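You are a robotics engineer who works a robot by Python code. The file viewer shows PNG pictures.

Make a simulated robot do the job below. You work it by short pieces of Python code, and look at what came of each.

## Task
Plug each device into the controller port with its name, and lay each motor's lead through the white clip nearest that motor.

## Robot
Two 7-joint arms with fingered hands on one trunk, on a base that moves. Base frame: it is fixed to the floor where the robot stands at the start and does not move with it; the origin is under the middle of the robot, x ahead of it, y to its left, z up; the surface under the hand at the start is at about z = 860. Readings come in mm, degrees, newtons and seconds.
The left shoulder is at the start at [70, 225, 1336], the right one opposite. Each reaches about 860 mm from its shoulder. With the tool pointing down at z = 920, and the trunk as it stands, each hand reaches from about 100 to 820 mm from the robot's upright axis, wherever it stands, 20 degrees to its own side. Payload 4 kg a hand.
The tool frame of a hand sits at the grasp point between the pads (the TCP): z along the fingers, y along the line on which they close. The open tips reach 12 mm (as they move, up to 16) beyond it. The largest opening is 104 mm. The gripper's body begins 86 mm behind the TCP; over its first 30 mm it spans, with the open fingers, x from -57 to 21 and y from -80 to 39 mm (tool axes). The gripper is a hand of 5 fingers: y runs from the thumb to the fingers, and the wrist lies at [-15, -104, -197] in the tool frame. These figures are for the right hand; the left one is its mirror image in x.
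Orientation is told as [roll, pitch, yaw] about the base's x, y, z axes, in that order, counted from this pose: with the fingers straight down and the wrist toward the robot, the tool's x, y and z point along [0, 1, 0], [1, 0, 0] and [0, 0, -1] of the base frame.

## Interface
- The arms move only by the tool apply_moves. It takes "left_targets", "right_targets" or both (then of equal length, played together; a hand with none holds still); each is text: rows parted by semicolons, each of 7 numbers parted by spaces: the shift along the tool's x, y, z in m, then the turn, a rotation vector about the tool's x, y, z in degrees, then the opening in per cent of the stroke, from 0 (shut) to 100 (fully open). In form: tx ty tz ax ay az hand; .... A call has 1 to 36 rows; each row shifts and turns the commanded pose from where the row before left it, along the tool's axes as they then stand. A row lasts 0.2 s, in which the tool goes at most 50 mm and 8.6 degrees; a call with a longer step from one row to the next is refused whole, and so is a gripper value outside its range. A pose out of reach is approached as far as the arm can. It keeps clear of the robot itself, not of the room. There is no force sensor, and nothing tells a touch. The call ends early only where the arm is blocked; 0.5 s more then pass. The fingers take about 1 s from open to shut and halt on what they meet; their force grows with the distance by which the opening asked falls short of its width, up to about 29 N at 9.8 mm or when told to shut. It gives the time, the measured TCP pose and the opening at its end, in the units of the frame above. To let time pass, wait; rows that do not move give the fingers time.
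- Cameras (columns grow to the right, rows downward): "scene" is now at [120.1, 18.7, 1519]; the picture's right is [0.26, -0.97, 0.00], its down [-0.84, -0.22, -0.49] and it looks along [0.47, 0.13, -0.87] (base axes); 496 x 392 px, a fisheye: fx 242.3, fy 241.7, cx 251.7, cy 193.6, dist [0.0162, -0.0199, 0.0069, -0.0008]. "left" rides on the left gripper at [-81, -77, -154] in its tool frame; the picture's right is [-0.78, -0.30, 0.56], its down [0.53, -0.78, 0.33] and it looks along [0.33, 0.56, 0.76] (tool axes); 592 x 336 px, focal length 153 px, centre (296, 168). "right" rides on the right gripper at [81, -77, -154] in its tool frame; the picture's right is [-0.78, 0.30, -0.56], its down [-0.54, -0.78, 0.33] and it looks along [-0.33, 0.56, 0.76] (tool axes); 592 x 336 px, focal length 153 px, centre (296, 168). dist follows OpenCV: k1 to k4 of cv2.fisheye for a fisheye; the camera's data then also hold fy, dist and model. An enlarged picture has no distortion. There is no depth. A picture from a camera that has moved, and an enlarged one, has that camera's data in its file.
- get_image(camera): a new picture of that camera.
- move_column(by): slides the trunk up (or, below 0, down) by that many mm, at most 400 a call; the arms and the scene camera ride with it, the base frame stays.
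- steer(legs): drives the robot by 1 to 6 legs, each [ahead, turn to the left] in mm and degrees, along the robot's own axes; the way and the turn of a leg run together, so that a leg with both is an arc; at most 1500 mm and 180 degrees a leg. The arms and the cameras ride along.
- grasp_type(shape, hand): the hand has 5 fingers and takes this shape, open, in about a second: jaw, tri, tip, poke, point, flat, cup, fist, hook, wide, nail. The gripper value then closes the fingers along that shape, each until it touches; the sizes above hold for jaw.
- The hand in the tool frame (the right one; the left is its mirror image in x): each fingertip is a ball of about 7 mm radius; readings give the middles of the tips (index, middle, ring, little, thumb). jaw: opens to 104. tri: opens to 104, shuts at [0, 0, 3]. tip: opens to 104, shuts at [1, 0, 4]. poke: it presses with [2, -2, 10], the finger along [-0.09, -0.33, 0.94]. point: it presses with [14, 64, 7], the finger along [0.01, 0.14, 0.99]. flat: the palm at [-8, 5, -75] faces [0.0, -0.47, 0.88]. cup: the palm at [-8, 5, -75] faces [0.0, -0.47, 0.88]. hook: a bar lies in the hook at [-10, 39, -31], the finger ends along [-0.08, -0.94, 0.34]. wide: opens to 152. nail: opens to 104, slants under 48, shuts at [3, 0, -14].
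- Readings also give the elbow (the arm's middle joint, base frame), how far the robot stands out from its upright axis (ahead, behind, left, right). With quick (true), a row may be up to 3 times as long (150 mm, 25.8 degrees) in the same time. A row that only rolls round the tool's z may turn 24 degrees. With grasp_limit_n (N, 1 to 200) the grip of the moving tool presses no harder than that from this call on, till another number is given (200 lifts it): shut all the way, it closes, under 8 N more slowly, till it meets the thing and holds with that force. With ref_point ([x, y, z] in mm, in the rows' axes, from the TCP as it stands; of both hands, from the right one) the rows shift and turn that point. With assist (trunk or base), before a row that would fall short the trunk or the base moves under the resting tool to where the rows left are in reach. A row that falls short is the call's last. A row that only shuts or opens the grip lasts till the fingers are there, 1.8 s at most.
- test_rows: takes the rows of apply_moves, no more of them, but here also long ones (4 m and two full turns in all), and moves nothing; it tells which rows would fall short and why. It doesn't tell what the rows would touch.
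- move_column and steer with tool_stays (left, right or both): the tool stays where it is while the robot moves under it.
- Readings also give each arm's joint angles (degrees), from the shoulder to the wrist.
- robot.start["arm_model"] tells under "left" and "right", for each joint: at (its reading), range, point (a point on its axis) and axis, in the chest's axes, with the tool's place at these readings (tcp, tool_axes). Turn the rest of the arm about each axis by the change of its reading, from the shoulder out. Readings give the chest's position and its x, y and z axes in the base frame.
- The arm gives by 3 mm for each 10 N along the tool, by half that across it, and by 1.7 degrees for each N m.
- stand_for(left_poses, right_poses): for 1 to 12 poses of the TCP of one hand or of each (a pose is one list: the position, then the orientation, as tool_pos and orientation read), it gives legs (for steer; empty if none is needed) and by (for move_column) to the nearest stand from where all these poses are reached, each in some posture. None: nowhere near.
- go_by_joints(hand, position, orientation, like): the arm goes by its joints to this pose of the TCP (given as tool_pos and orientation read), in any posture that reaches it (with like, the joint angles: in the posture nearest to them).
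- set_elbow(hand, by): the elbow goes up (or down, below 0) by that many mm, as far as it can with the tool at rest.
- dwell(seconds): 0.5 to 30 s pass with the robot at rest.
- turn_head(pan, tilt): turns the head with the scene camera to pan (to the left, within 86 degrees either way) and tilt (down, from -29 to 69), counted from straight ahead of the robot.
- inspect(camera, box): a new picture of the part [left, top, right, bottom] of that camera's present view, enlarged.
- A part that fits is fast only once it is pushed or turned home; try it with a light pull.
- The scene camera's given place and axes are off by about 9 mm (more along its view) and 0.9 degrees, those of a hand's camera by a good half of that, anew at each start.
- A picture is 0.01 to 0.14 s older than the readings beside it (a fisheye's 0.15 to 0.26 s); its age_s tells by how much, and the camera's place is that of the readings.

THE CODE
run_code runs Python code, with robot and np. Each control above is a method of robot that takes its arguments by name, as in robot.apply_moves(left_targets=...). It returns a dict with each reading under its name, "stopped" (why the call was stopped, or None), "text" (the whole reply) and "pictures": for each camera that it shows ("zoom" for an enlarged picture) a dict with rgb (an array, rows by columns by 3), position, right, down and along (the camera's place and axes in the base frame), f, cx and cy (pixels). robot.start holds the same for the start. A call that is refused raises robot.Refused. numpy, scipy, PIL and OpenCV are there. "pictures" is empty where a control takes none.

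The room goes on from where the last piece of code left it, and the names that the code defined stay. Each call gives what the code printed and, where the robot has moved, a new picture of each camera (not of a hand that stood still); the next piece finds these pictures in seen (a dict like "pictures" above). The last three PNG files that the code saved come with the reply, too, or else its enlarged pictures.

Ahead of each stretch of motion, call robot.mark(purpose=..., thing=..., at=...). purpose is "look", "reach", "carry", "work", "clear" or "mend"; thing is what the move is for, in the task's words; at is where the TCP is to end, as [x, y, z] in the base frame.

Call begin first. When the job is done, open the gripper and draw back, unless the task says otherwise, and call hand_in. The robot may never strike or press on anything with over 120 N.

Request:
begin()

```text
The code runs in /workdir/runs/start0.
time: 0.0
left_tool_pos: [485.6, 371.0, 1146.0]
left_orientation: [0.0, 0.1, 0.0]
left_opening: 103.6
left_shape: jaw
left_fingertips: [[-5.9, 58.0, 3.0], [11.1, 59.3, 4.0], [28.1, 60.1, -0.5], [42.8, 56.7, -18.6], [0.1, -59.2, 1.7]]
left_joint angles: [19.5, 52.4, 4.0, 121.1, 51.1, -95.2, 22.0]
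left_elbow: [154.1, 487.1, 1155.7]
right_tool_pos: [523.9, -63.4, 1133.5]
right_orientation: [-0.1, 0.1, -0.1]
right_opening: 103.9
right_shape: jaw
right_fingertips: [[6.6, 58.5, 3.2], [-11.2, 58.9, 3.0], [-28.6, 58.8, 0.3], [-42.6, 56.8, -18.9], [-0.6, -59.2, 1.8]]
right_joint angles: [72.9, 30.0, -71.7, 114.9, -136.5, 96.6, -105.7]
right_elbow: [352.4, -372.1, 1253.5]
trunk travel left (down, up): [-831.0, 109.0]
robot x, y, heading: [1.1, -2.5, -0.1]
stands out: [600.0, 270.0, 566.0, 443.0]
chest position: [-0.4, 0.1, 1334.3]
chest axes: [[1.0, 0.0, -0.0002], [0.0, 1.0, -0.0001], [0.0002, 0.0001, 1.0]]
head pan, tilt: [14.8, 60.6]
at 0 s; pictures: scene, right, left
```

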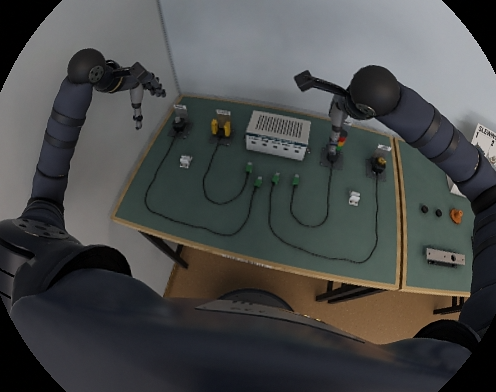

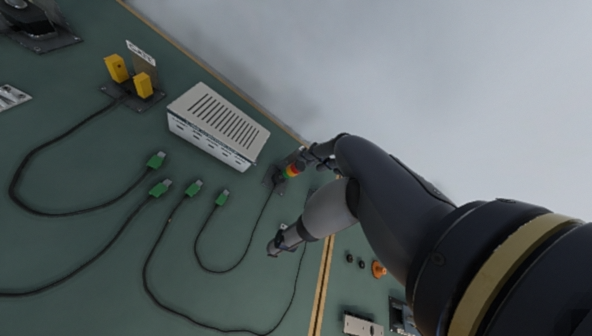

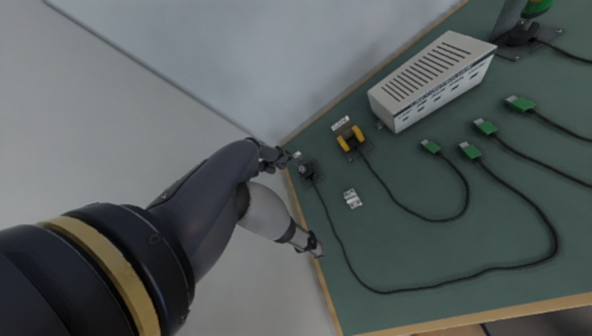

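```python
import numpy as np, json
from PIL import Image
print(robot.start.keys())
for k,v in robot.start['pictures'].items():
    print(k,{a:b for a,b in v.items() if a!='rgb'})
print(robot.start['arm_model'])
def save(p,name):
    Image.fromarray(p['rgb']).save(name)
r=robot.inspect(camera='scene',box=[235,100,325,170]); print(r['text'])
z=r['pictures']['zoom']; print({a:b for a,b in z.items() if a!='rgb'}, z['rgb'].shape); save(z,'a.png'); Z1=z
r=robot.inspect(camera='scene',box=[150,90,250,180]); z=r['pictures']['zoom']; save(z,'b.png'); Z2=z
r=robot.inspect(camera='scene',box=[310,120,410,220]); z=r['pictures']['zoom']; save(z,'c.png'); Z3=z
```

```text
dict_keys(['stopped', 'text', 'time', 'left_tool_pos', 'left_orientation', 'left_opening', 'left_shape', 'left_fingertips', 'left_joint angles', 'left_elbow', 'right_tool_pos', 'right_orientation', 'right_opening', 'right_shape', 'right_fingertips', 'right_joint angles', 'right_elbow', 'trunk travel left (down, up)', 'robot x, y, heading', 'stands out', 'chest position', 'chest axes', 'head pan, tilt', 'pictures', 'arm_model'])
scene {'position': array([ 120.1,   18.7, 1519. ]), 'right': array([ 2.561e-01, -9.667e-01,  1.000e-04]), 'down': array([-0.8422, -0.2231, -0.4909]), 'along': array([ 0.4745,  0.1256, -0.8712]), 'f': 242.3, 'cx': 251.7, 'cy': 193.6, 'fy': 241.7, 'dist': array([ 0.0162, -0.0199,  0.0069, -0.0008]), 'model': 'fisheye', 'age_s': 0.206}
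right {'position': array([ 446.8,   15.9, 1287.5]), 'right': array([ 0.2959, -0.7758,  0.5573]), 'down': array([-0.7769, -0.535 , -0.332 ]), 'along': array([ 0.5557, -0.3348, -0.7611]), 'f': 152.6, 'cx': 296.0, 'cy': 168.0, 'age_s': 0.095}
left {'position': array([ 409.7,  289.7, 1299.9]), 'right': array([-0.2971, -0.776 , -0.5563]), 'down': array([-0.7768,  0.5353, -0.3318]), 'along': array([ 0.5553,  0.3336, -0.7619]), 'f': 152.6, 'cx': 296.0, 'cy': 168.0, 'age_s': 0.104}
{'left': {'at': [19.54, 52.39, 4.04, 121.11, 51.09, -95.19, 21.98], 'range': [[-66.0, 170.0], [-23.0, 147.0], [-147.0, 147.0], [2.0, 144.0], [-164.0, 164.0], [-115.0, 115.0], [-172.0, 172.0]], 'point': [[69.8, 154.8, 0.1], [69.8, 224.8, 0.1], [90.0, 303.3, -56.8], [155.6, 487.2, -181.9], [236.4, 464.2, -125.5], [380.4, 385.7, 6.9], [413.5, 385.7, -37.0]], 'axis': [[0.0, -1.0, -0.0001], [0.9423, 0.0, 0.3347], [-0.2042, -0.7923, 0.5749], [0.3309, -0.6086, -0.7212], [-0.6832, 0.3727, -0.6279], [-0.2987, -0.9274, -0.2253], [-0.6018, -0.0002, 0.7986]], 'slides': [False, False, False, False, False, False, False], 'tcp': [484.9, 370.7, -190.3], 'tool_axes': [[-0.0001, 1.0, 0.0001], [1.0, 0.0001, 0.0], [0.0, 0.0001, -1.0]]}, 'right': {'at': [72.94, 29.95, -71.71, 114.91, -136.48, 96.57, -105.7], 'range': [[-66.0, 170.0], [-23.0, 147.0], [-147.0, 147.0], [2.0, 144.0], [-164.0, 164.0], [-115.0, 115.0], [-172.0, 172.0]], 'point': [[69.8, -155.2, 0.1], [69.8, -225.2, 0.1], [151.8, -274.6, -25.1], [354.0, -373.4, -80.6], [388.1, -280.7, -58.7], [418.8, -79.1, -5.3], [451.9, -79.1, -49.3]], 'axis': [[0.0, -1.0, -0.0001], [-0.2933, 0.0001, -0.956], [0.8284, -0.4992, -0.2542], [0.1286, -0.2721, 0.9536], [0.1456, 0.9564, 0.2532], [-0.7688, 0.2705, -0.5795], [0.602, 0.0001, -0.7985]], 'slides': [False, False, False, False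, False, False, False], 'tcp': [523.3, -64.1, -202.6], 'tool_axes': [[-0.0001, 1.0, 0.0001], [1.0, 0.0001, 0.0002], [0.0002, 0.0001, -1.0]]}}
5.11 times; it has an f, cx and cy of its own
{'position': array([ 120.1,   18.7, 1519. ]), 'right': array([ 2.561e-01, -9.667e-01,  1.000e-04]), 'down': array([-0.8422, -0.2231, -0.4909]), 'along': array([ 0.4745,  0.1256, -0.8712]), 'f': 1238.5, 'cx': 89.5, 'cy': 568.8, 'age_s': 0.206} (496, 496, 3)
at 0 s; pictures: a.png, b.png, c.png
```

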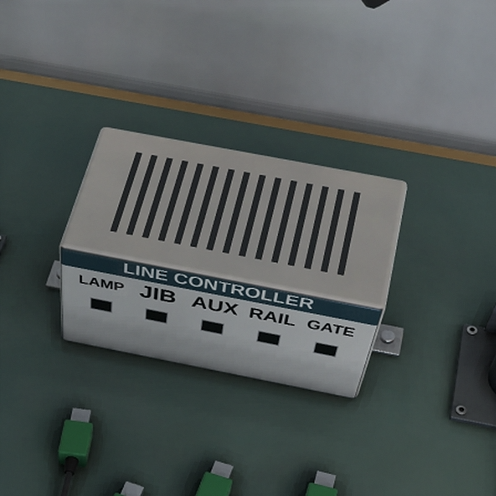

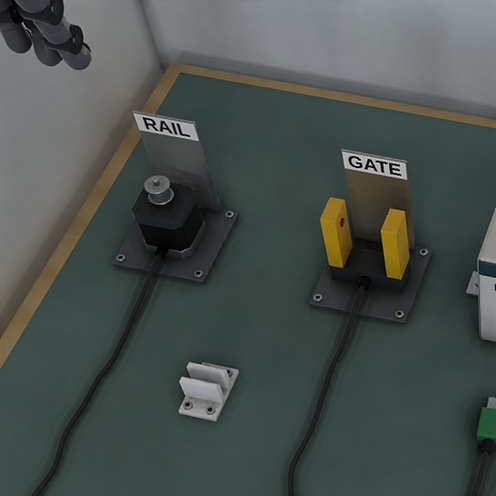

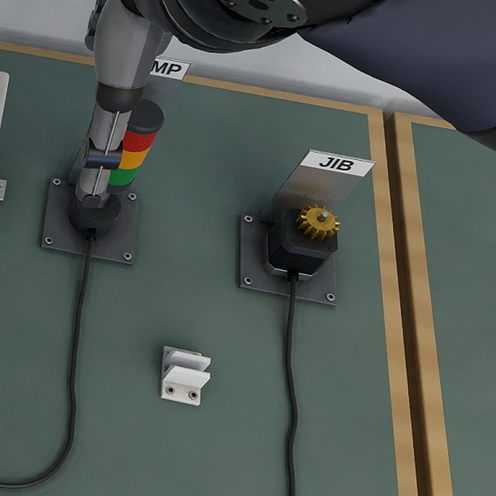

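```python
r=robot.inspect(camera='scene',box=[235,145,315,205]); z=r['pictures']['zoom']; save(z,'a.png'); Z4=z
r=robot.inspect(camera='scene',box=[110,80,410,300]); z=r['pictures']['zoom']; save(z,'b.png'); Z5=z
print({a:b for a,b in z.items() if a!='rgb'}, z['rgb'].shape)
r=robot.inspect(camera='right',box=[130,110,260,220]); z=r['pictures']['zoom']; save(z,'c.png'); Z6=z
print({a:b for a,b in z.items() if a!='rgb'}, z['rgb'].shape)
```

```text
{'position': array([ 120.1,   18.7, 1519. ]), 'right': array([ 2.561e-01, -9.667e-01,  1.000e-04]), 'down': array([-0.8422, -0.2231, -0.4909]), 'along': array([ 0.4745,  0.1256, -0.8712]), 'f': 317.8, 'cx': 229.3, 'cy': 254.9, 'age_s': 0.206} (496, 496, 3)
{'position': array([ 446.8,   15.9, 1287.5]), 'right': array([ 0.2959, -0.7758,  0.5573]), 'down': array([-0.7769, -0.535 , -0.332 ]), 'along': array([ 0.5557, -0.3348, -0.7611]), 'f': 466.0, 'cx': 604.5, 'cy': 177.2, 'age_s': 0.095} (336, 592, 3)
at 0 s; pictures: a.png, b.png, c.png
```

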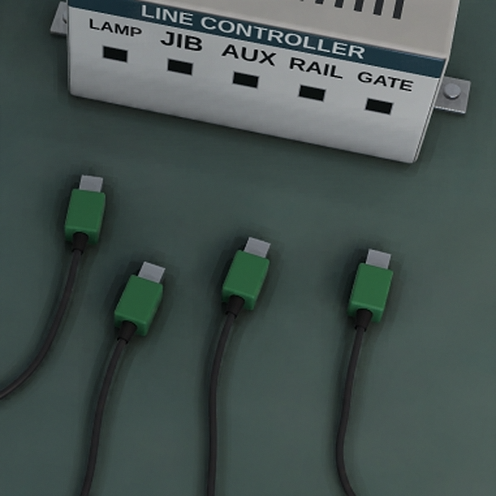

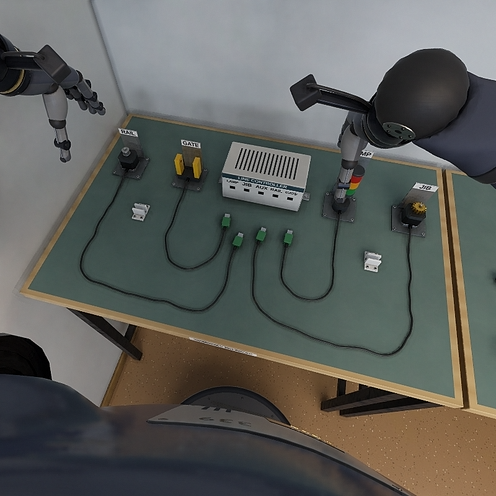

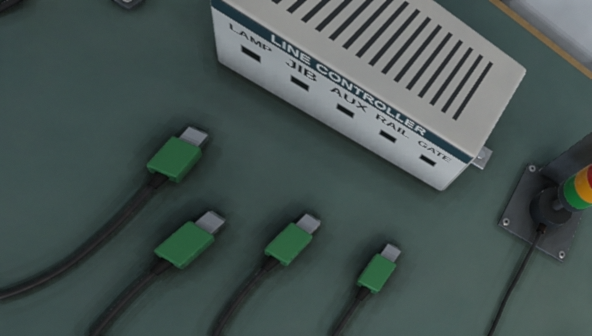

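```python
import cv2
from scipy.spatial.transform import Rotation as Rot
def ray(p,u,v):
    if p.get('model')=='fisheye':
        K=np.array([[p['f'],0,p['cx']],[0,p['fy'],p['cy']],[0,0,1]])
        xy=cv2.fisheye.undistortPoints(np.array([[[u,v]]],float),K,np.array(p['dist']))[0,0]
    else:
        xy=[(u-p['cx'])/p['f'],(v-p['cy'])/p['f']]
    d=xy[0]*np.array(p['right'])+xy[1]*np.array(p['down'])+np.array(p['along'])
    return np.array(p['position']),d/np.linalg.norm(d)
def onz(p,u,v,z):
    o,d=ray(p,u,v); return o+d*(z-o[2])/d[2]
def proj(p,X):
    X=np.array(X,float)-p['position']
    c=np.array([X@p['right'],X@p['down'],X@p['along']])
    if p.get('model')=='fisheye':
        K=np.array([[p['f'],0,p['cx']],[0,p['fy'],p['cy']],[0,0,1]])
        return cv2.fisheye.distortPoints(np.array([[[c[0]/c[2],c[1]/c[2]]]]),K,np.array(p['dist']))[0,0]
    return np.array([p['cx']+p['f']*c[0]/c[2],p['cy']+p['f']*c[1]/c[2]])
def tri(*obs):
    A=np.zeros((3,3));b=np.zeros(3);R=[]
    for p,u,v in obs:
        o,d=ray(p,u,v);M=np.eye(3)-np.outer(d,d);A+=M;b+=M@o;R.append((o,M))
    X=np.linalg.solve(A,b)
    return X.round(1),[round(float(np.linalg.norm(M@(X-o))),1) for o,M in R]
def zoom(cam,box,name=None,up=1):
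    z=robot.inspect(camera=cam,box=[int(b) for b in box])['pictures']['zoom']
    if name:
        im=Image.fromarray(z['rgb'])
        if up!=1: im=im.resize((im.width*up,im.height*up),Image.BICUBIC)
        im.save(name)
    return z
Z7=zoom('left',[400,60,560,170],'a.png',2)
Z8=zoom('scene',[205,235,290,290],'b.png')
Z9=zoom('left',[285,110,385,220],'c.png',2)
```

```text
at 0 s; pictures: a.png, b.png, c.png
```

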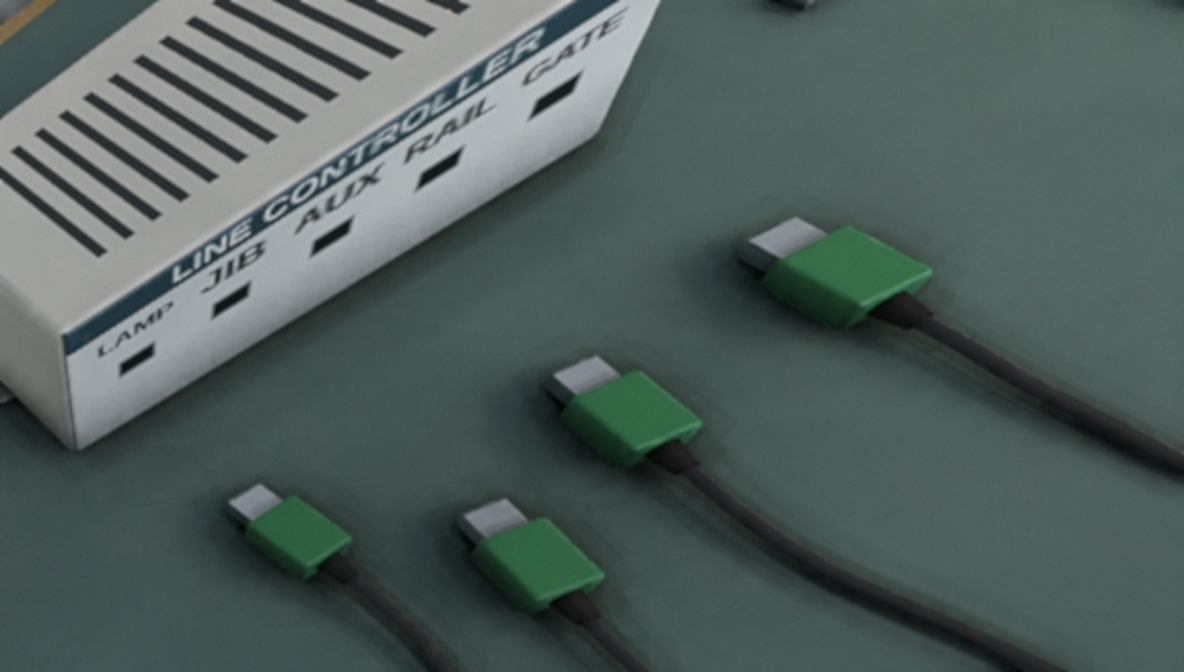

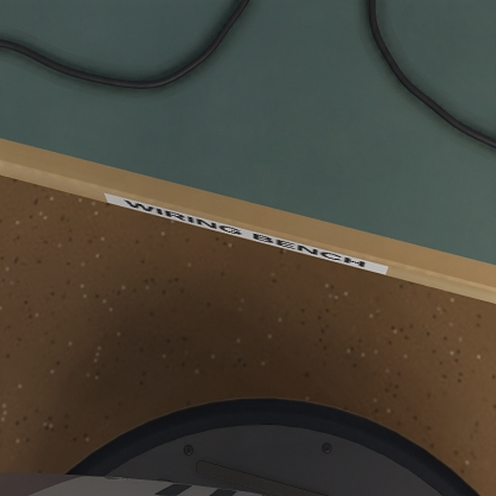

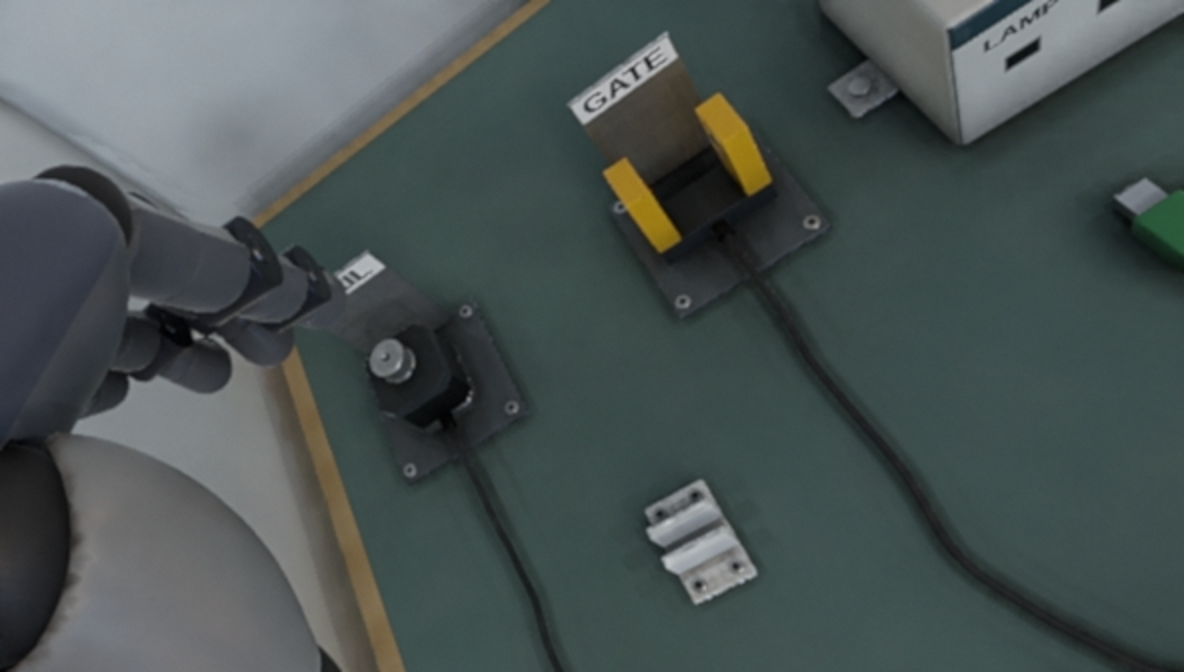

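```python
C1=zoom('scene',[166,142,206,182],'a.png',2)
C2=zoom('scene',[334,178,374,218],'b.png',2)
C3=zoom('left',[325,178,380,220],'c.png',2)
for c in (C1,C2,C3): print(c['f'],c['cx'],c['cy'],c['rgb'].shape)
```

```text
1850.3 770.6 501.8 (496, 496, 3)
1850.3 -589.9 210.6 (496, 496, 3)
1220.5 -156.0 -80.0 (336, 592, 3)
at 0 s; pictures: a.png, b.png, c.png
```

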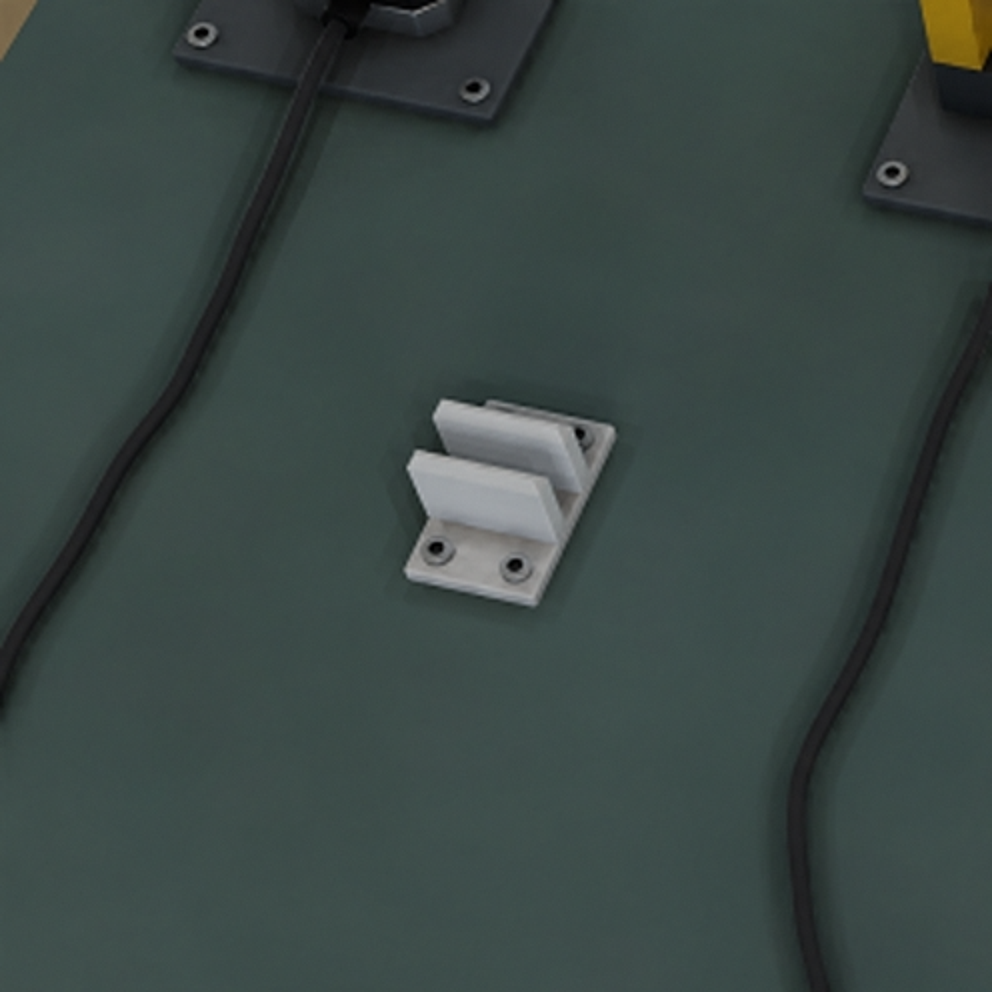

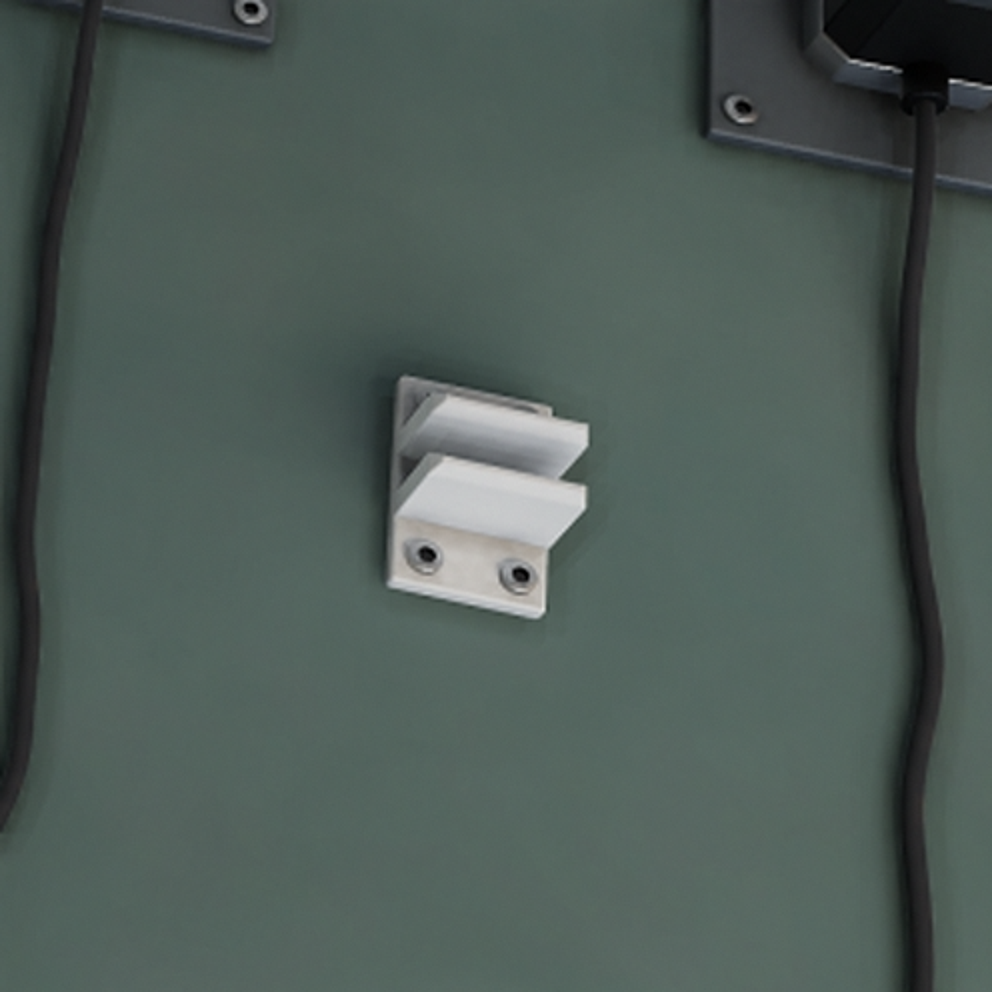

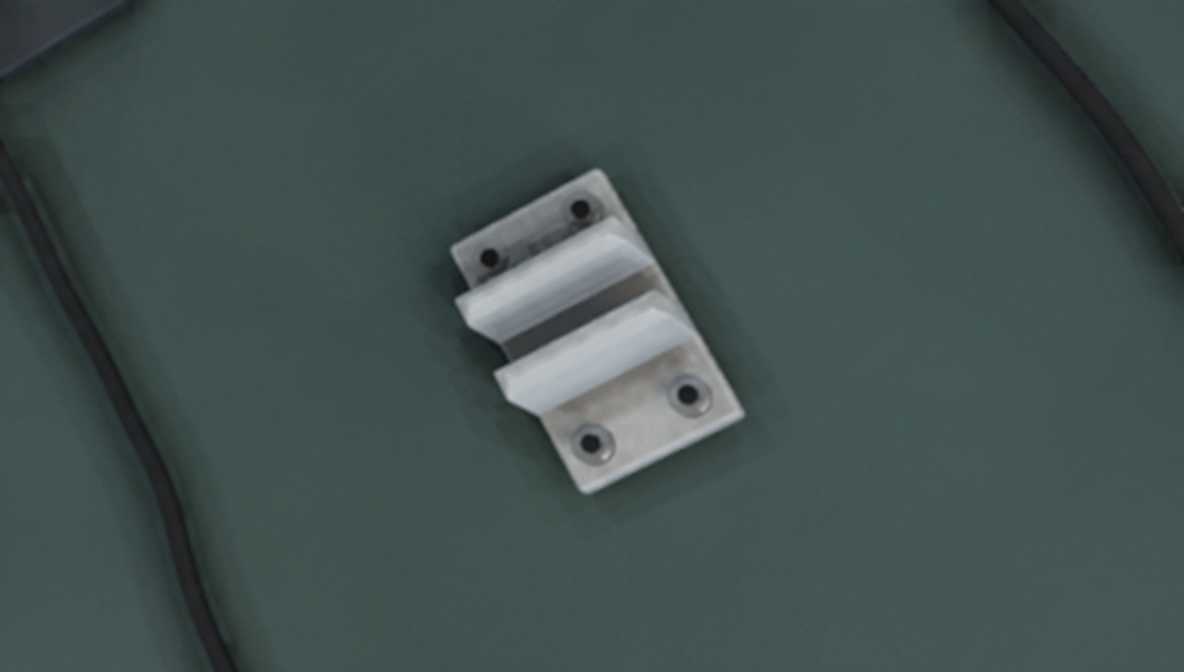

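```python
names=['LAMP','JIB','AUX','RAIL','GATE']
pz1=[(101,304.5),(156.5,316),(212,327),(268.5,338),(325,349.5)]
pz6=[(250.5,54),(299.5,82.5),(345,111),(388,136),(428,160)]
pz7=[(137,360),(231,300),(332,237),(440,169),(556,96)]
for n,a,b,c in zip(names,pz1,pz6,pz7):
    print(n,tri((Z1,*a),(Z6,*b),(Z7,c[0]/2,c[1]/2)),tri((Z6,*b),(Z7,c[0]/2,c[1]/2)))
# plug top centres
p4=[(86,211),(140,299),(247,273),(372,288)]
p6=[(176,157),(186,243),(290,242),(378,271)]
p7=[(304,528),(544,558),(641,410),(858,269)]
for n,a,b,c in zip(['GATE','RAIL','JIB','LAMP'],p4,p6,p7):
    print(n,tri((Z4,*a),(Z6,*b),(Z7,c[0]/2,c[1]/2)),tri((Z6,*b),(Z7,c[0]/2,c[1]/2)))
# left clip screws
for a,b in [((436,548),(591,443)),((515,566),(688,394)),((580,434),(581,209))]:
    print('screw',tri((C1,a[0]/2,a[1]/2),(C3,b[0]/2,b[1]/2)))
for a,b in [((415,452),(496,372)),((545,475),(655,291)),((441,401),(457,300)),((568,424),(612,217))]:
    print('top',tri((C1,a[0]/2,a[1]/2),(C3,b[0]/2,b[1]/2)))
print('ctrl corners', tri((Z1,62,339),(Z6,219,61),(Z7,77/2,449/2)), tri((Z1,356,398),(Z6,441,190),(Z7,597/2,133/2)), tri((Z1,61,247),(Z7,64/2,333/2)),tri((Z1,384,310),(Z6,474,156)))
```

```text
LAMP (array([624.1, 146.9, 925.1]), [3.9, 0.1, 3.8]) (array([623.9, 147.6, 921.6]), [1.6, 1.6])
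JIB (array([624.9, 112. , 924.3]), [3.9, 0.6, 3.9]) (array([624.4, 112.9, 921.6]), [1.9, 1.9])
AUX (array([625.1,  76.9, 923.5]), [4.4, 0.5, 4.1]) (array([624.6,  77.7, 920.3]), [1.7, 1.7])
RAIL (array([625.8,  41.9, 922.9]), [4.6, 0.9, 4.4]) (array([625.1,  42.7, 920. ]), [2.1, 2.1])
GATE (array([626.2,   6.8, 922.3]), [4.7, 1.0, 4.5]) (array([625.4,   7.6, 919.5]), [2.2, 2.2])
GATE (array([545.7, 141.4, 893.3]), [2.4, 0.4, 2.6]) (array([545.3, 142.1, 891. ]), [1.3, 1.3])
RAIL (array([501.2, 102.1, 891.1]), [3.3, 0.6, 3.1]) (array([500.4, 103. , 888.4]), [1.3, 1.3])
JIB (array([529.2,  53.2, 891.7]), [4.0, 1.0, 4.0]) (array([528.4,  54.2, 888.8]), [2.0, 2.0])
LAMP (array([538.1,  -9.6, 889.1]), [4.5, 2.2, 4.7]) (array([537. ,  -8.2, 887.4]), [2.8, 2.8])
screw (array([507.5, 359.3, 893.4]), [0.5, 0.5])
screw (array([508. , 342.4, 892.2]), [0.2, 0.2])
screw (array([541.4, 341.5, 894.8]), [0.5, 0.5])
top (array([519.5, 364.4, 909.3]), [0.7, 0.7])
top (array([519.7, 336.3, 910. ]), [0.2, 0.2])
top (array([532.2, 364. , 910.5]), [0.4, 0.4])
top (array([532.4, 336.1, 911.3]), [0.2, 0.2])
ctrl corners (array([624.8, 172. , 885. ]), [2.6, 0.6, 2.9]) (array([627.6, -18.7, 880.9]), [5.4, 2.1, 4.7]) (array([624.8, 171.8, 968.2]), [3.5, 3.5]) (array([623.8, -19.3, 974.2]), [2.8, 2.8])
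at 0 s; pictures: none, as the robot has not moved
```

```python
import time
from scipy import ndimage as ndi
from PIL import ImageDraw
R0=np.array([[0,1,0],[1,0,0],[0,0,-1]],float).T
def Rof(o): return Rot.from_euler('xyz',o,degrees=True).as_matrix()@R0
LM={}
for n,a,b,c in zip(names,pz1,pz6,pz7): LM[n]=tri((Z1,*a),(Z6,*b),(Z7,c[0]/2,c[1]/2))[0]
for n,(p,u,v) in dict(r1=(Z2,121,258),r2=(Z2,199,273),r3=(Z2,229,214),g1=(Z2,317,297),g2=(Z2,400,314),g3=(Z2,423,253),
   l1=(Z3,48,240),l2=(Z3,128,256),l3=(Z3,132,197),l4=(Z3,56,182),j1=(Z3,248,280),j2=(Z3,330,297),j3=(Z3,248,219),
   cl1=(C1,218,274),cl2=(C1,257.5,283),cl3=(C1,290,217),cr1=(C2,213,276.5),cr2=(C2,260,287.5)).items():
    LM[n]=onz(p,u,v,889)
for k,v in LM.items(): print(k,v.round(1))
SIZE={'scene':(496,392),'left':(592,336),'right':(592,336)}
def zoom_at(cam,base,X,half=None):
    u,v=proj(base,X); W,H=SIZE[cam]
    if not(3<u<W-3 and 3<v<H-3) or (np.array(X)-base['position'])@base['along']<20: return None
    hw,hh=(41,41) if cam=='scene' else (49,28)
    if half: hw,hh=half
    l=int(np.clip(u-hw,0,W-2*hw));t=int(np.clip(v-hh,0,H-2*hh))
    return robot.inspect(camera=cam,box=[l,t,l+2*hw,t+2*hh])['pictures']['zoom']
t0=time.time()
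START={}
for cam in ['scene','left','right']:
    base=robot.start['pictures'][cam]
    START[cam]={n:zoom_at(cam,base,X) for n,X in LM.items()}
print(time.time()-t0)
def crop(p,uv,h=40,s=2):
    im=Image.fromarray(p['rgb']); u,v=int(round(uv[0])),int(round(uv[1]))
    return im.crop((u-h,v-h,u+h,v+h)).resize((2*h*s,2*h*s),Image.BICUBIC),(u-h,v-h)
for cam,fn in zip(['scene','left','right'],'abc'):
    M=Image.new('RGB',(160*6,160*4))
    for i,(n,X) in enumerate(LM.items()):
        p=START[cam][n]
        if p is None: continue
        c,_=crop(p,proj(p,X)); ImageDraw.Draw(c).text((2,2),n,fill=(255,255,0)); M.paste(c,(160*(i%6),160*(i//6)))
    M.save(fn+'.png')
```

```text
LAMP [624.1 146.9 925.1]
JIB [624.9 112.  924.3]
AUX [625.1  76.9 923.5]
RAIL [625.8  41.9 922.9]
GATE [626.2   6.8 922.3]
r1 [630.9 471.1 889. ]
r2 [632.  404.3 889. ]
r3 [698.7 405.9 889. ]
g1 [632.3 305.2 889. ]
g2 [632.5 237.1 889. ]
g3 [698.1 238.5 889. ]
l1 [634.6 -86.4 889. ]
l2 [ 635.1 -154.   889. ]
l3 [ 700.8 -152.8  889. ]
l4 [700.8 -86.  889. ]
j1 [ 635.8 -252.7  889. ]
j2 [ 635.7 -318.4  889. ]
j3 [ 701.9 -252.1  889. ]
cl1 [509.9 362.  889. ]
cl2 [509.8 344.1 889. ]
cl3 [545.8 344.2 889. ]
cr1 [ 514.  -195.3  889. ]
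cr2 [ 513.8 -212.9  889. ]
54.222267866134644
at 0 s; pictures: a.png, b.png, c.png
```

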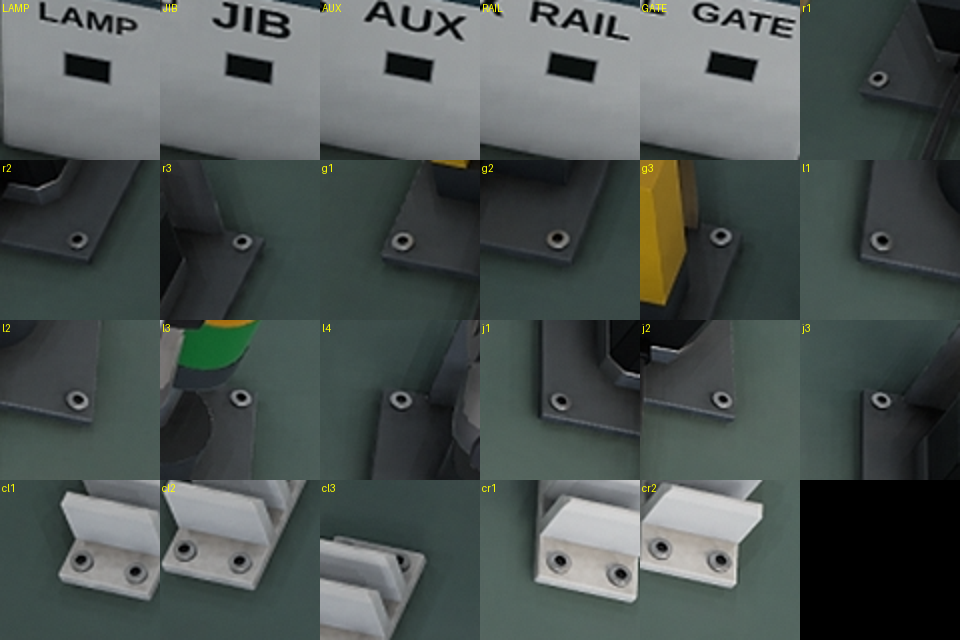

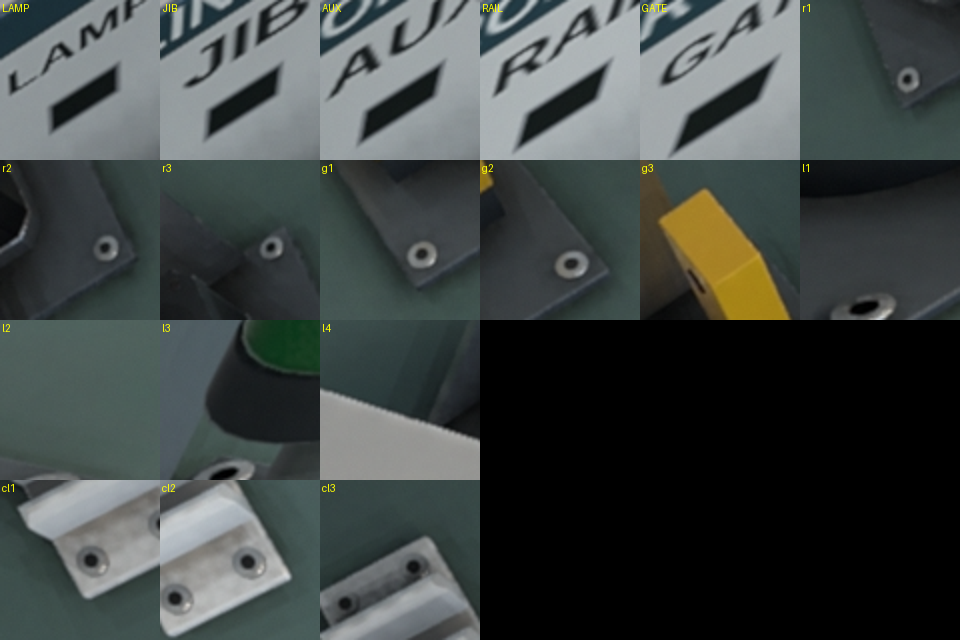

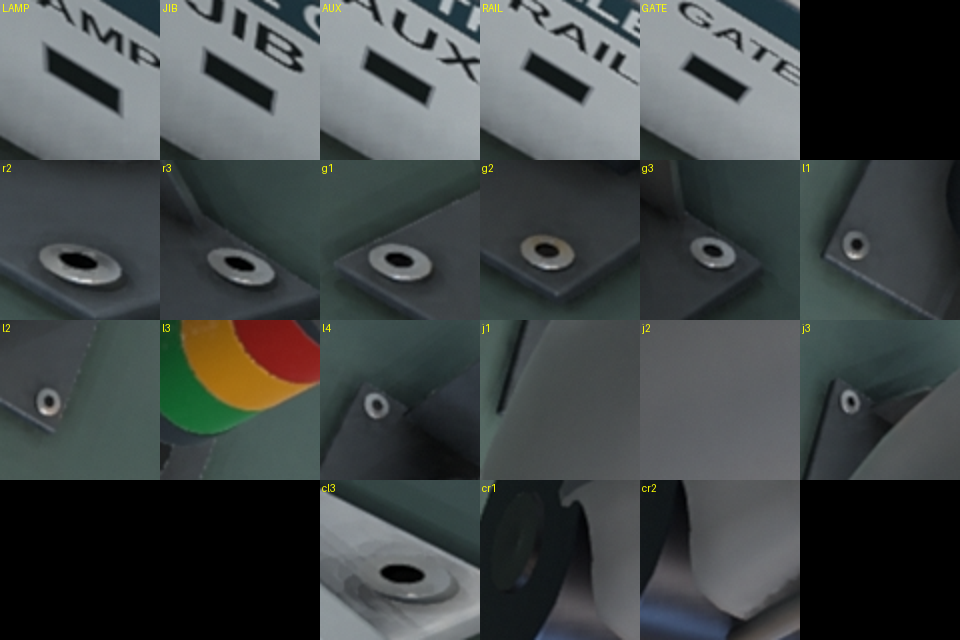

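```python
from scipy.optimize import least_squares
def blob(p,uv,port,rad=30):
    g=cv2.GaussianBlur(p['rgb'].astype(np.float32).mean(2),(0,0),0.6)
    H,W=g.shape;h=rad+(75 if port else 30)
    u0,v0=max(0,int(uv[0])-h),max(0,int(uv[1])-h)
    c=g[v0:int(uv[1])+h,u0:int(uv[0])+h]
    if c.size<100: return None
    best=None
    for th in ([65] if port else [40,50,60,75,90]):
        L,n=ndi.label(c<th)
        for i,sl in enumerate(ndi.find_objects(L),1):
            m=L==i;a=m.sum()
            if a<(60 if port else 5) or a>(9000 if port else 1200): continue
            if sl[0].start==0 or sl[1].start==0 or sl[0].stop==c.shape[0] or sl[1].stop==c.shape[1]: continue
            pts=np.argwhere(m)[:,::-1].astype(np.int32)
            if a/max(1,cv2.contourArea(cv2.convexHull(pts)))<0.9: continue
            ring=ndi.binary_dilation(m,iterations=3)&~ndi.binary_dilation(m,iterations=1)
            lo=c[m].min();hi=np.median(c[ring])
            if hi-lo<35 or lo>45: continue
            mm=ndi.binary_dilation(m,iterations=2)
            t=(lo+hi)/2;w=np.clip((t-c)/(0.5*(hi-lo))+0.5,0,1)*mm
            cy,cx=ndi.center_of_mass(w);q=np.array([cx+u0,cy+v0])
            d=np.linalg.norm(q-uv)
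            if d<rad and (best is None or d<best[0]-2): best=(d,q)
    return None if best is None else best[1]+0.5   # pixel centres at +0.5
OBS=[]  # (cam, pic meta, name, uv)
def meta(p): return {k:v for k,v in p.items() if k!='rgb'}
skip={'left':['g3','l2','l4'],'right':['l3','j1','j2','cr1','cr2'],'scene':['cl3']}
for cam,fn in zip(['scene','left','right'],'abc'):
    M=Image.new('RGB',(160*6,160*4))
    for i,(n,X) in enumerate(LM.items()):
        p=START[cam][n]
        if p is None or n in skip[cam]: continue
        q=blob(p,proj(p,X),n in names,rad=45 if (cam=='left' and n in('l1','l3')) else 25)
        if q is None: print('miss',cam,n); continue
        OBS.append((cam,meta(p),n,q))
        c,o=crop(p,q); d=ImageDraw.Draw(c); d.text((2,2),n,fill=(255,255,0)); x,y=(q-o)*2; d.ellipse([x-1,y-1,x+1,y+1],fill=(255,0,0)); M.paste(c,(160*(i%6),160*(i//6)))
    M.save(fn+'.png')
CAL={c:np.zeros(6) for c in ['scene','left','right']}
def corr(p,cam,cal=None):
    k=(CAL if cal is None else cal)[cam]
    A=np.array([p['right'],p['down'],p['along']]).T
    U,_,Vt=np.linalg.svd(A);A=U@Vt
    B=A@Rot.from_rotvec(np.radians(k[3:])).as_matrix()
    q=dict(p);q['position']=np.array(p['position'])+A@k[:3];q['right'],q['down'],q['along']=B.T
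    return q
EXTRA=[]
def bundle(verbose=True):
    ns=[n for n in LM if any(o[2]==n for o in OBS)];cams=list(CAL)
    def un(x): return {c:x[6*i:6*i+6] for i,c in enumerate(cams)},{n:x[18+3*i:21+3*i] for i,n in enumerate(ns)}
    def res(x,raw=False):
        cal,P=un(x);r=[]
        for cam,p,n,q in OBS:
            pc=corr(p,cam,cal);o,d=ray(pc,*q);e=P[n]-o;D=np.linalg.norm(e)
            err=np.cross(e,d)
            r.append(err if raw else err/np.hypot(0.3,D*0.0007))
        if raw: return np.array(r)
        r=list(np.concatenate(r))
        for c in cams:
            s=1 if c=='scene' else 0.6
            r+=list(cal[c][:3]/(6*s))+list(cal[c][3:]/(0.55*s))
        zs=[P[n][2] for n in ns if n[0] in 'rglj' and n not in names];r+=list((np.array(zs)-np.mean(zs))/0.3)
        zs=[P[n][2] for n in ns if n[0]=='c'];r+=list((np.array(zs)-np.mean(zs))/0.3)
        zs=[P[n][2] for n in ns if n in names];r+=list((np.array(zs)-np.mean(zs))/0.1)
        for f in EXTRA: r+=list(f(cal,P))
        return np.array(r)
    x0=np.concatenate([CAL[c] for c in cams]+[LM[n] for n in ns])
    s=least_squares(res,x0,loss='soft_l1',f_scale=2.0,x_scale='jac',max_nfev=40)
    cal,P=un(s.x);CAL.update(cal);LM.update(P)
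    sd=np.sqrt(np.diag(np.linalg.inv(s.jac.T@s.jac)));cs,Ps=un(sd)
    e=np.linalg.norm(res(s.x,True),axis=1)
    if verbose:
        for c in cams: print(c,CAL[c].round(2),'+-',cs[c].round(2))
        for n in ns:
            if verbose==2 or n in names or n[0]=='c': print(n,LM[n].round(1),Ps[n].round(1))
        print('rms',np.sqrt((e**2).mean()).round(2),'worst',[(OBS[i][0],OBS[i][2],i,e[i].round(1)) for i in np.argsort(-e)[:5]])
    return e
np.set_printoptions(suppress=True,linewidth=160)
e=bundle(2)
```

```text
scene [-2.17  1.82  5.01 -0.34  0.16  0.24] +- [3.47 4.06 4.93 0.28 0.25 0.2 ]
left [-2.73  0.07 -2.83 -0.12 -0.18 -0.22] +- [3.17 2.83 2.93 0.25 0.23 0.22]
right [ 0.81  1.04  2.42 -0.25  0.28 -0.06] +- [2.82 2.72 2.99 0.26 0.22 0.21]
LAMP [629.9 145.4 912.3] [4.6 2.9 6.3]
JIB [630.  109.8 912.3] [4.6 2.9 6.3]
AUX [630.1  74.2 912.3] [4.6 3.  6.3]
RAIL [630.2  38.5 912.3] [4.6 3.1 6.3]
GATE [630.3   2.9 912.3] [4.6 3.4 6.3]
r1 [635.3 474.5 873.9] [4.9 5.8 6.9]
r2 [635.6 407.3 873.9] [4.9 5.  6.9]
r3 [702.8 407.3 873.9] [5.7 5.  6.9]
g1 [635.7 305.9 873.9] [4.8 3.9 6.9]
g2 [636.  238.7 873.9] [4.8 3.3 6.9]
g3 [703.3 238.9 873.9] [5.6 3.5 6.9]
l1 [636.8 -89.9 873.9] [4.9 4.3 6.9]
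l2 [ 636.9 -157.   873.9] [4.9 5.1 6.9]
l3 [ 704.  -156.7  873.9] [5.7 5.1 6.9]
l4 [704.  -89.7 873.9] [5.7 4.4 6.9]
j1 [ 637.1 -257.9  873.9] [5.2 6.4 6.9]
j2 [ 637.2 -324.9  873.9] [5.3 7.3 6.9]
j3 [ 704.2 -257.6  873.9] [5.9 6.5 6.9]
cl1 [513.1 365.3 873.2] [3.7 4.4 6.8]
cl2 [513.1 347.3 873.2] [3.7 4.2 6.8]
cl3 [548.5 347.6 873.2] [4.  4.2 6.8]
cr1 [ 514.9 -199.2  873.2] [4.  5.5 6.8]
cr2 [ 514.8 -217.1  873.2] [4.  5.7 6.8]
rms 0.11 worst [('scene', 'g1', np.int64(8), np.float64(0.3)), ('scene', 'g2', np.int64(9), np.float64(0.3)), ('scene', 'l4', np.int64(14), np.float64(0.2)), ('scene', 'r2', np.int64(6), np.float64(0.2)), ('scene', 'RAIL', np.int64(3), np.float64(0.2))]
at 0 s; pictures: a.png, b.png, c.png
```

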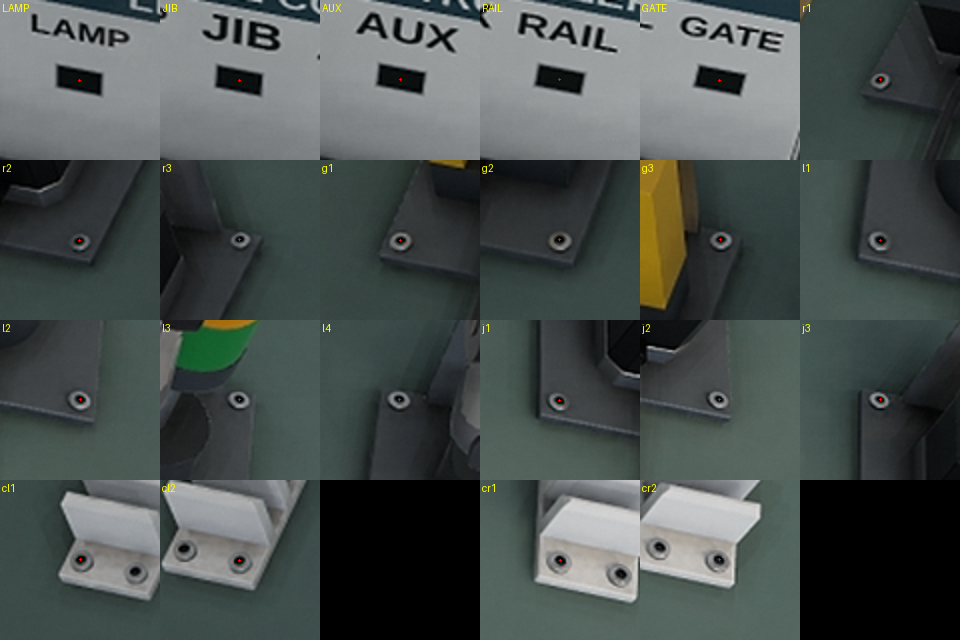

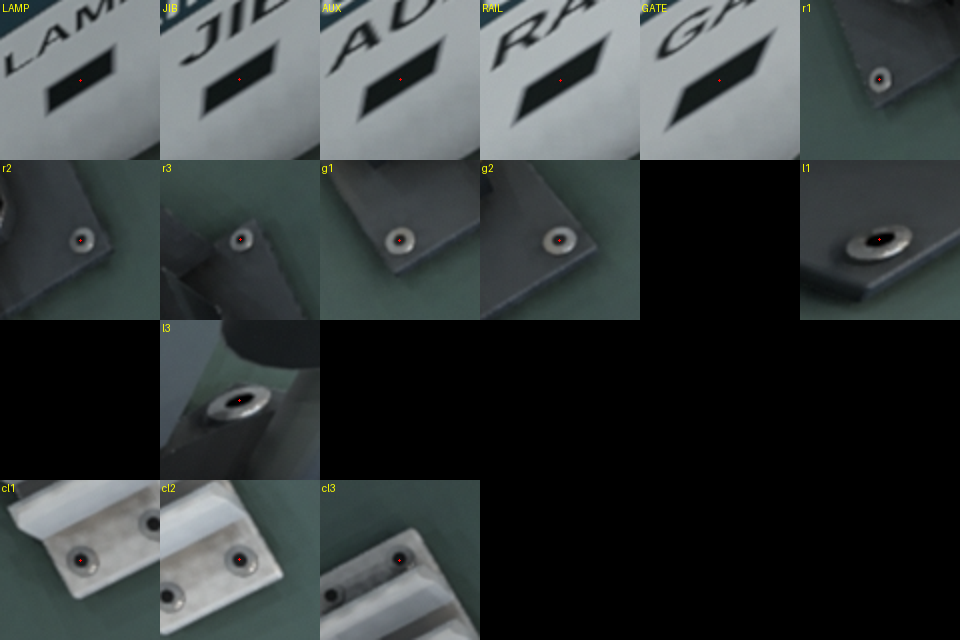

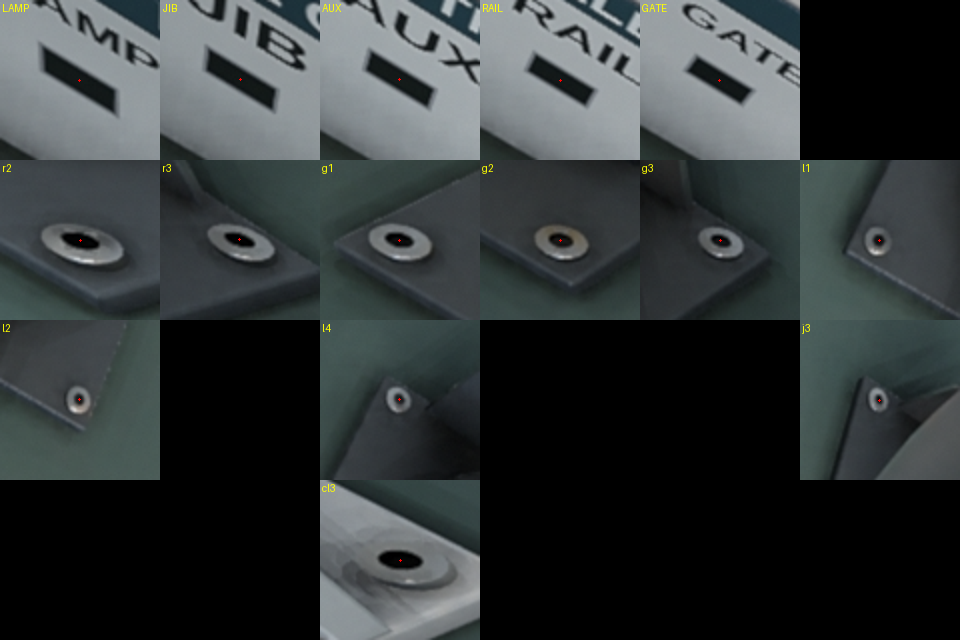

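```python
def ctri(*obs): return tri(*[(corr(p,c),u,v) for c,p,u,v in obs])
PL={}
for n,a,b,c in zip(['GATE','RAIL','JIB','LAMP'],p4,p6,p7):
    X,e=ctri(('scene',Z4,*a),('right',Z6,*b),('left',Z7,c[0]/2,c[1]/2)); PL[n]=X; print(n,X,e)
PZ={}
for cam,fn in zip(['scene','left','right'],'abc'):
    base=corr(robot.start['pictures'][cam],cam)
    M=Image.new('RGB',(1200,1200))
    for i,n in enumerate(PL):
        p=zoom_at(cam,base,PL[n]); PZ[cam,n]=p
        h=75 if cam=='scene' else 100
        c,o=crop(p,proj(corr(p,cam),PL[n]),h,300//h); M.paste(c,(600*(i%2),600*(i//2))); print(cam,n,o)
    M.save(fn+'.png')
```

```text
GATE [548.8 139.9 881.3] [0.5, 0.4, 0.3]
RAIL [502.7  99.8 880.7] [0.2, 0.4, 0.5]
JIB [531.2  50.2 881.7] [0.2, 0.7, 0.8]
LAMP [539.9 -13.5 880. ] [0.4, 1.5, 1.2]
scene GATE (175, 179)
scene RAIL (172, 180)
scene JIB (171, 180)
scene LAMP (162, 183)
left GATE (200, 71)
left RAIL (196, 69)
left JIB (200, 73)
left LAMP (200, 72)
right GATE (200, 71)
right RAIL (201, 72)
right JIB (202, 71)
right LAMP (200, 70)
at 0 s; pictures: a.png, b.png, c.png
```

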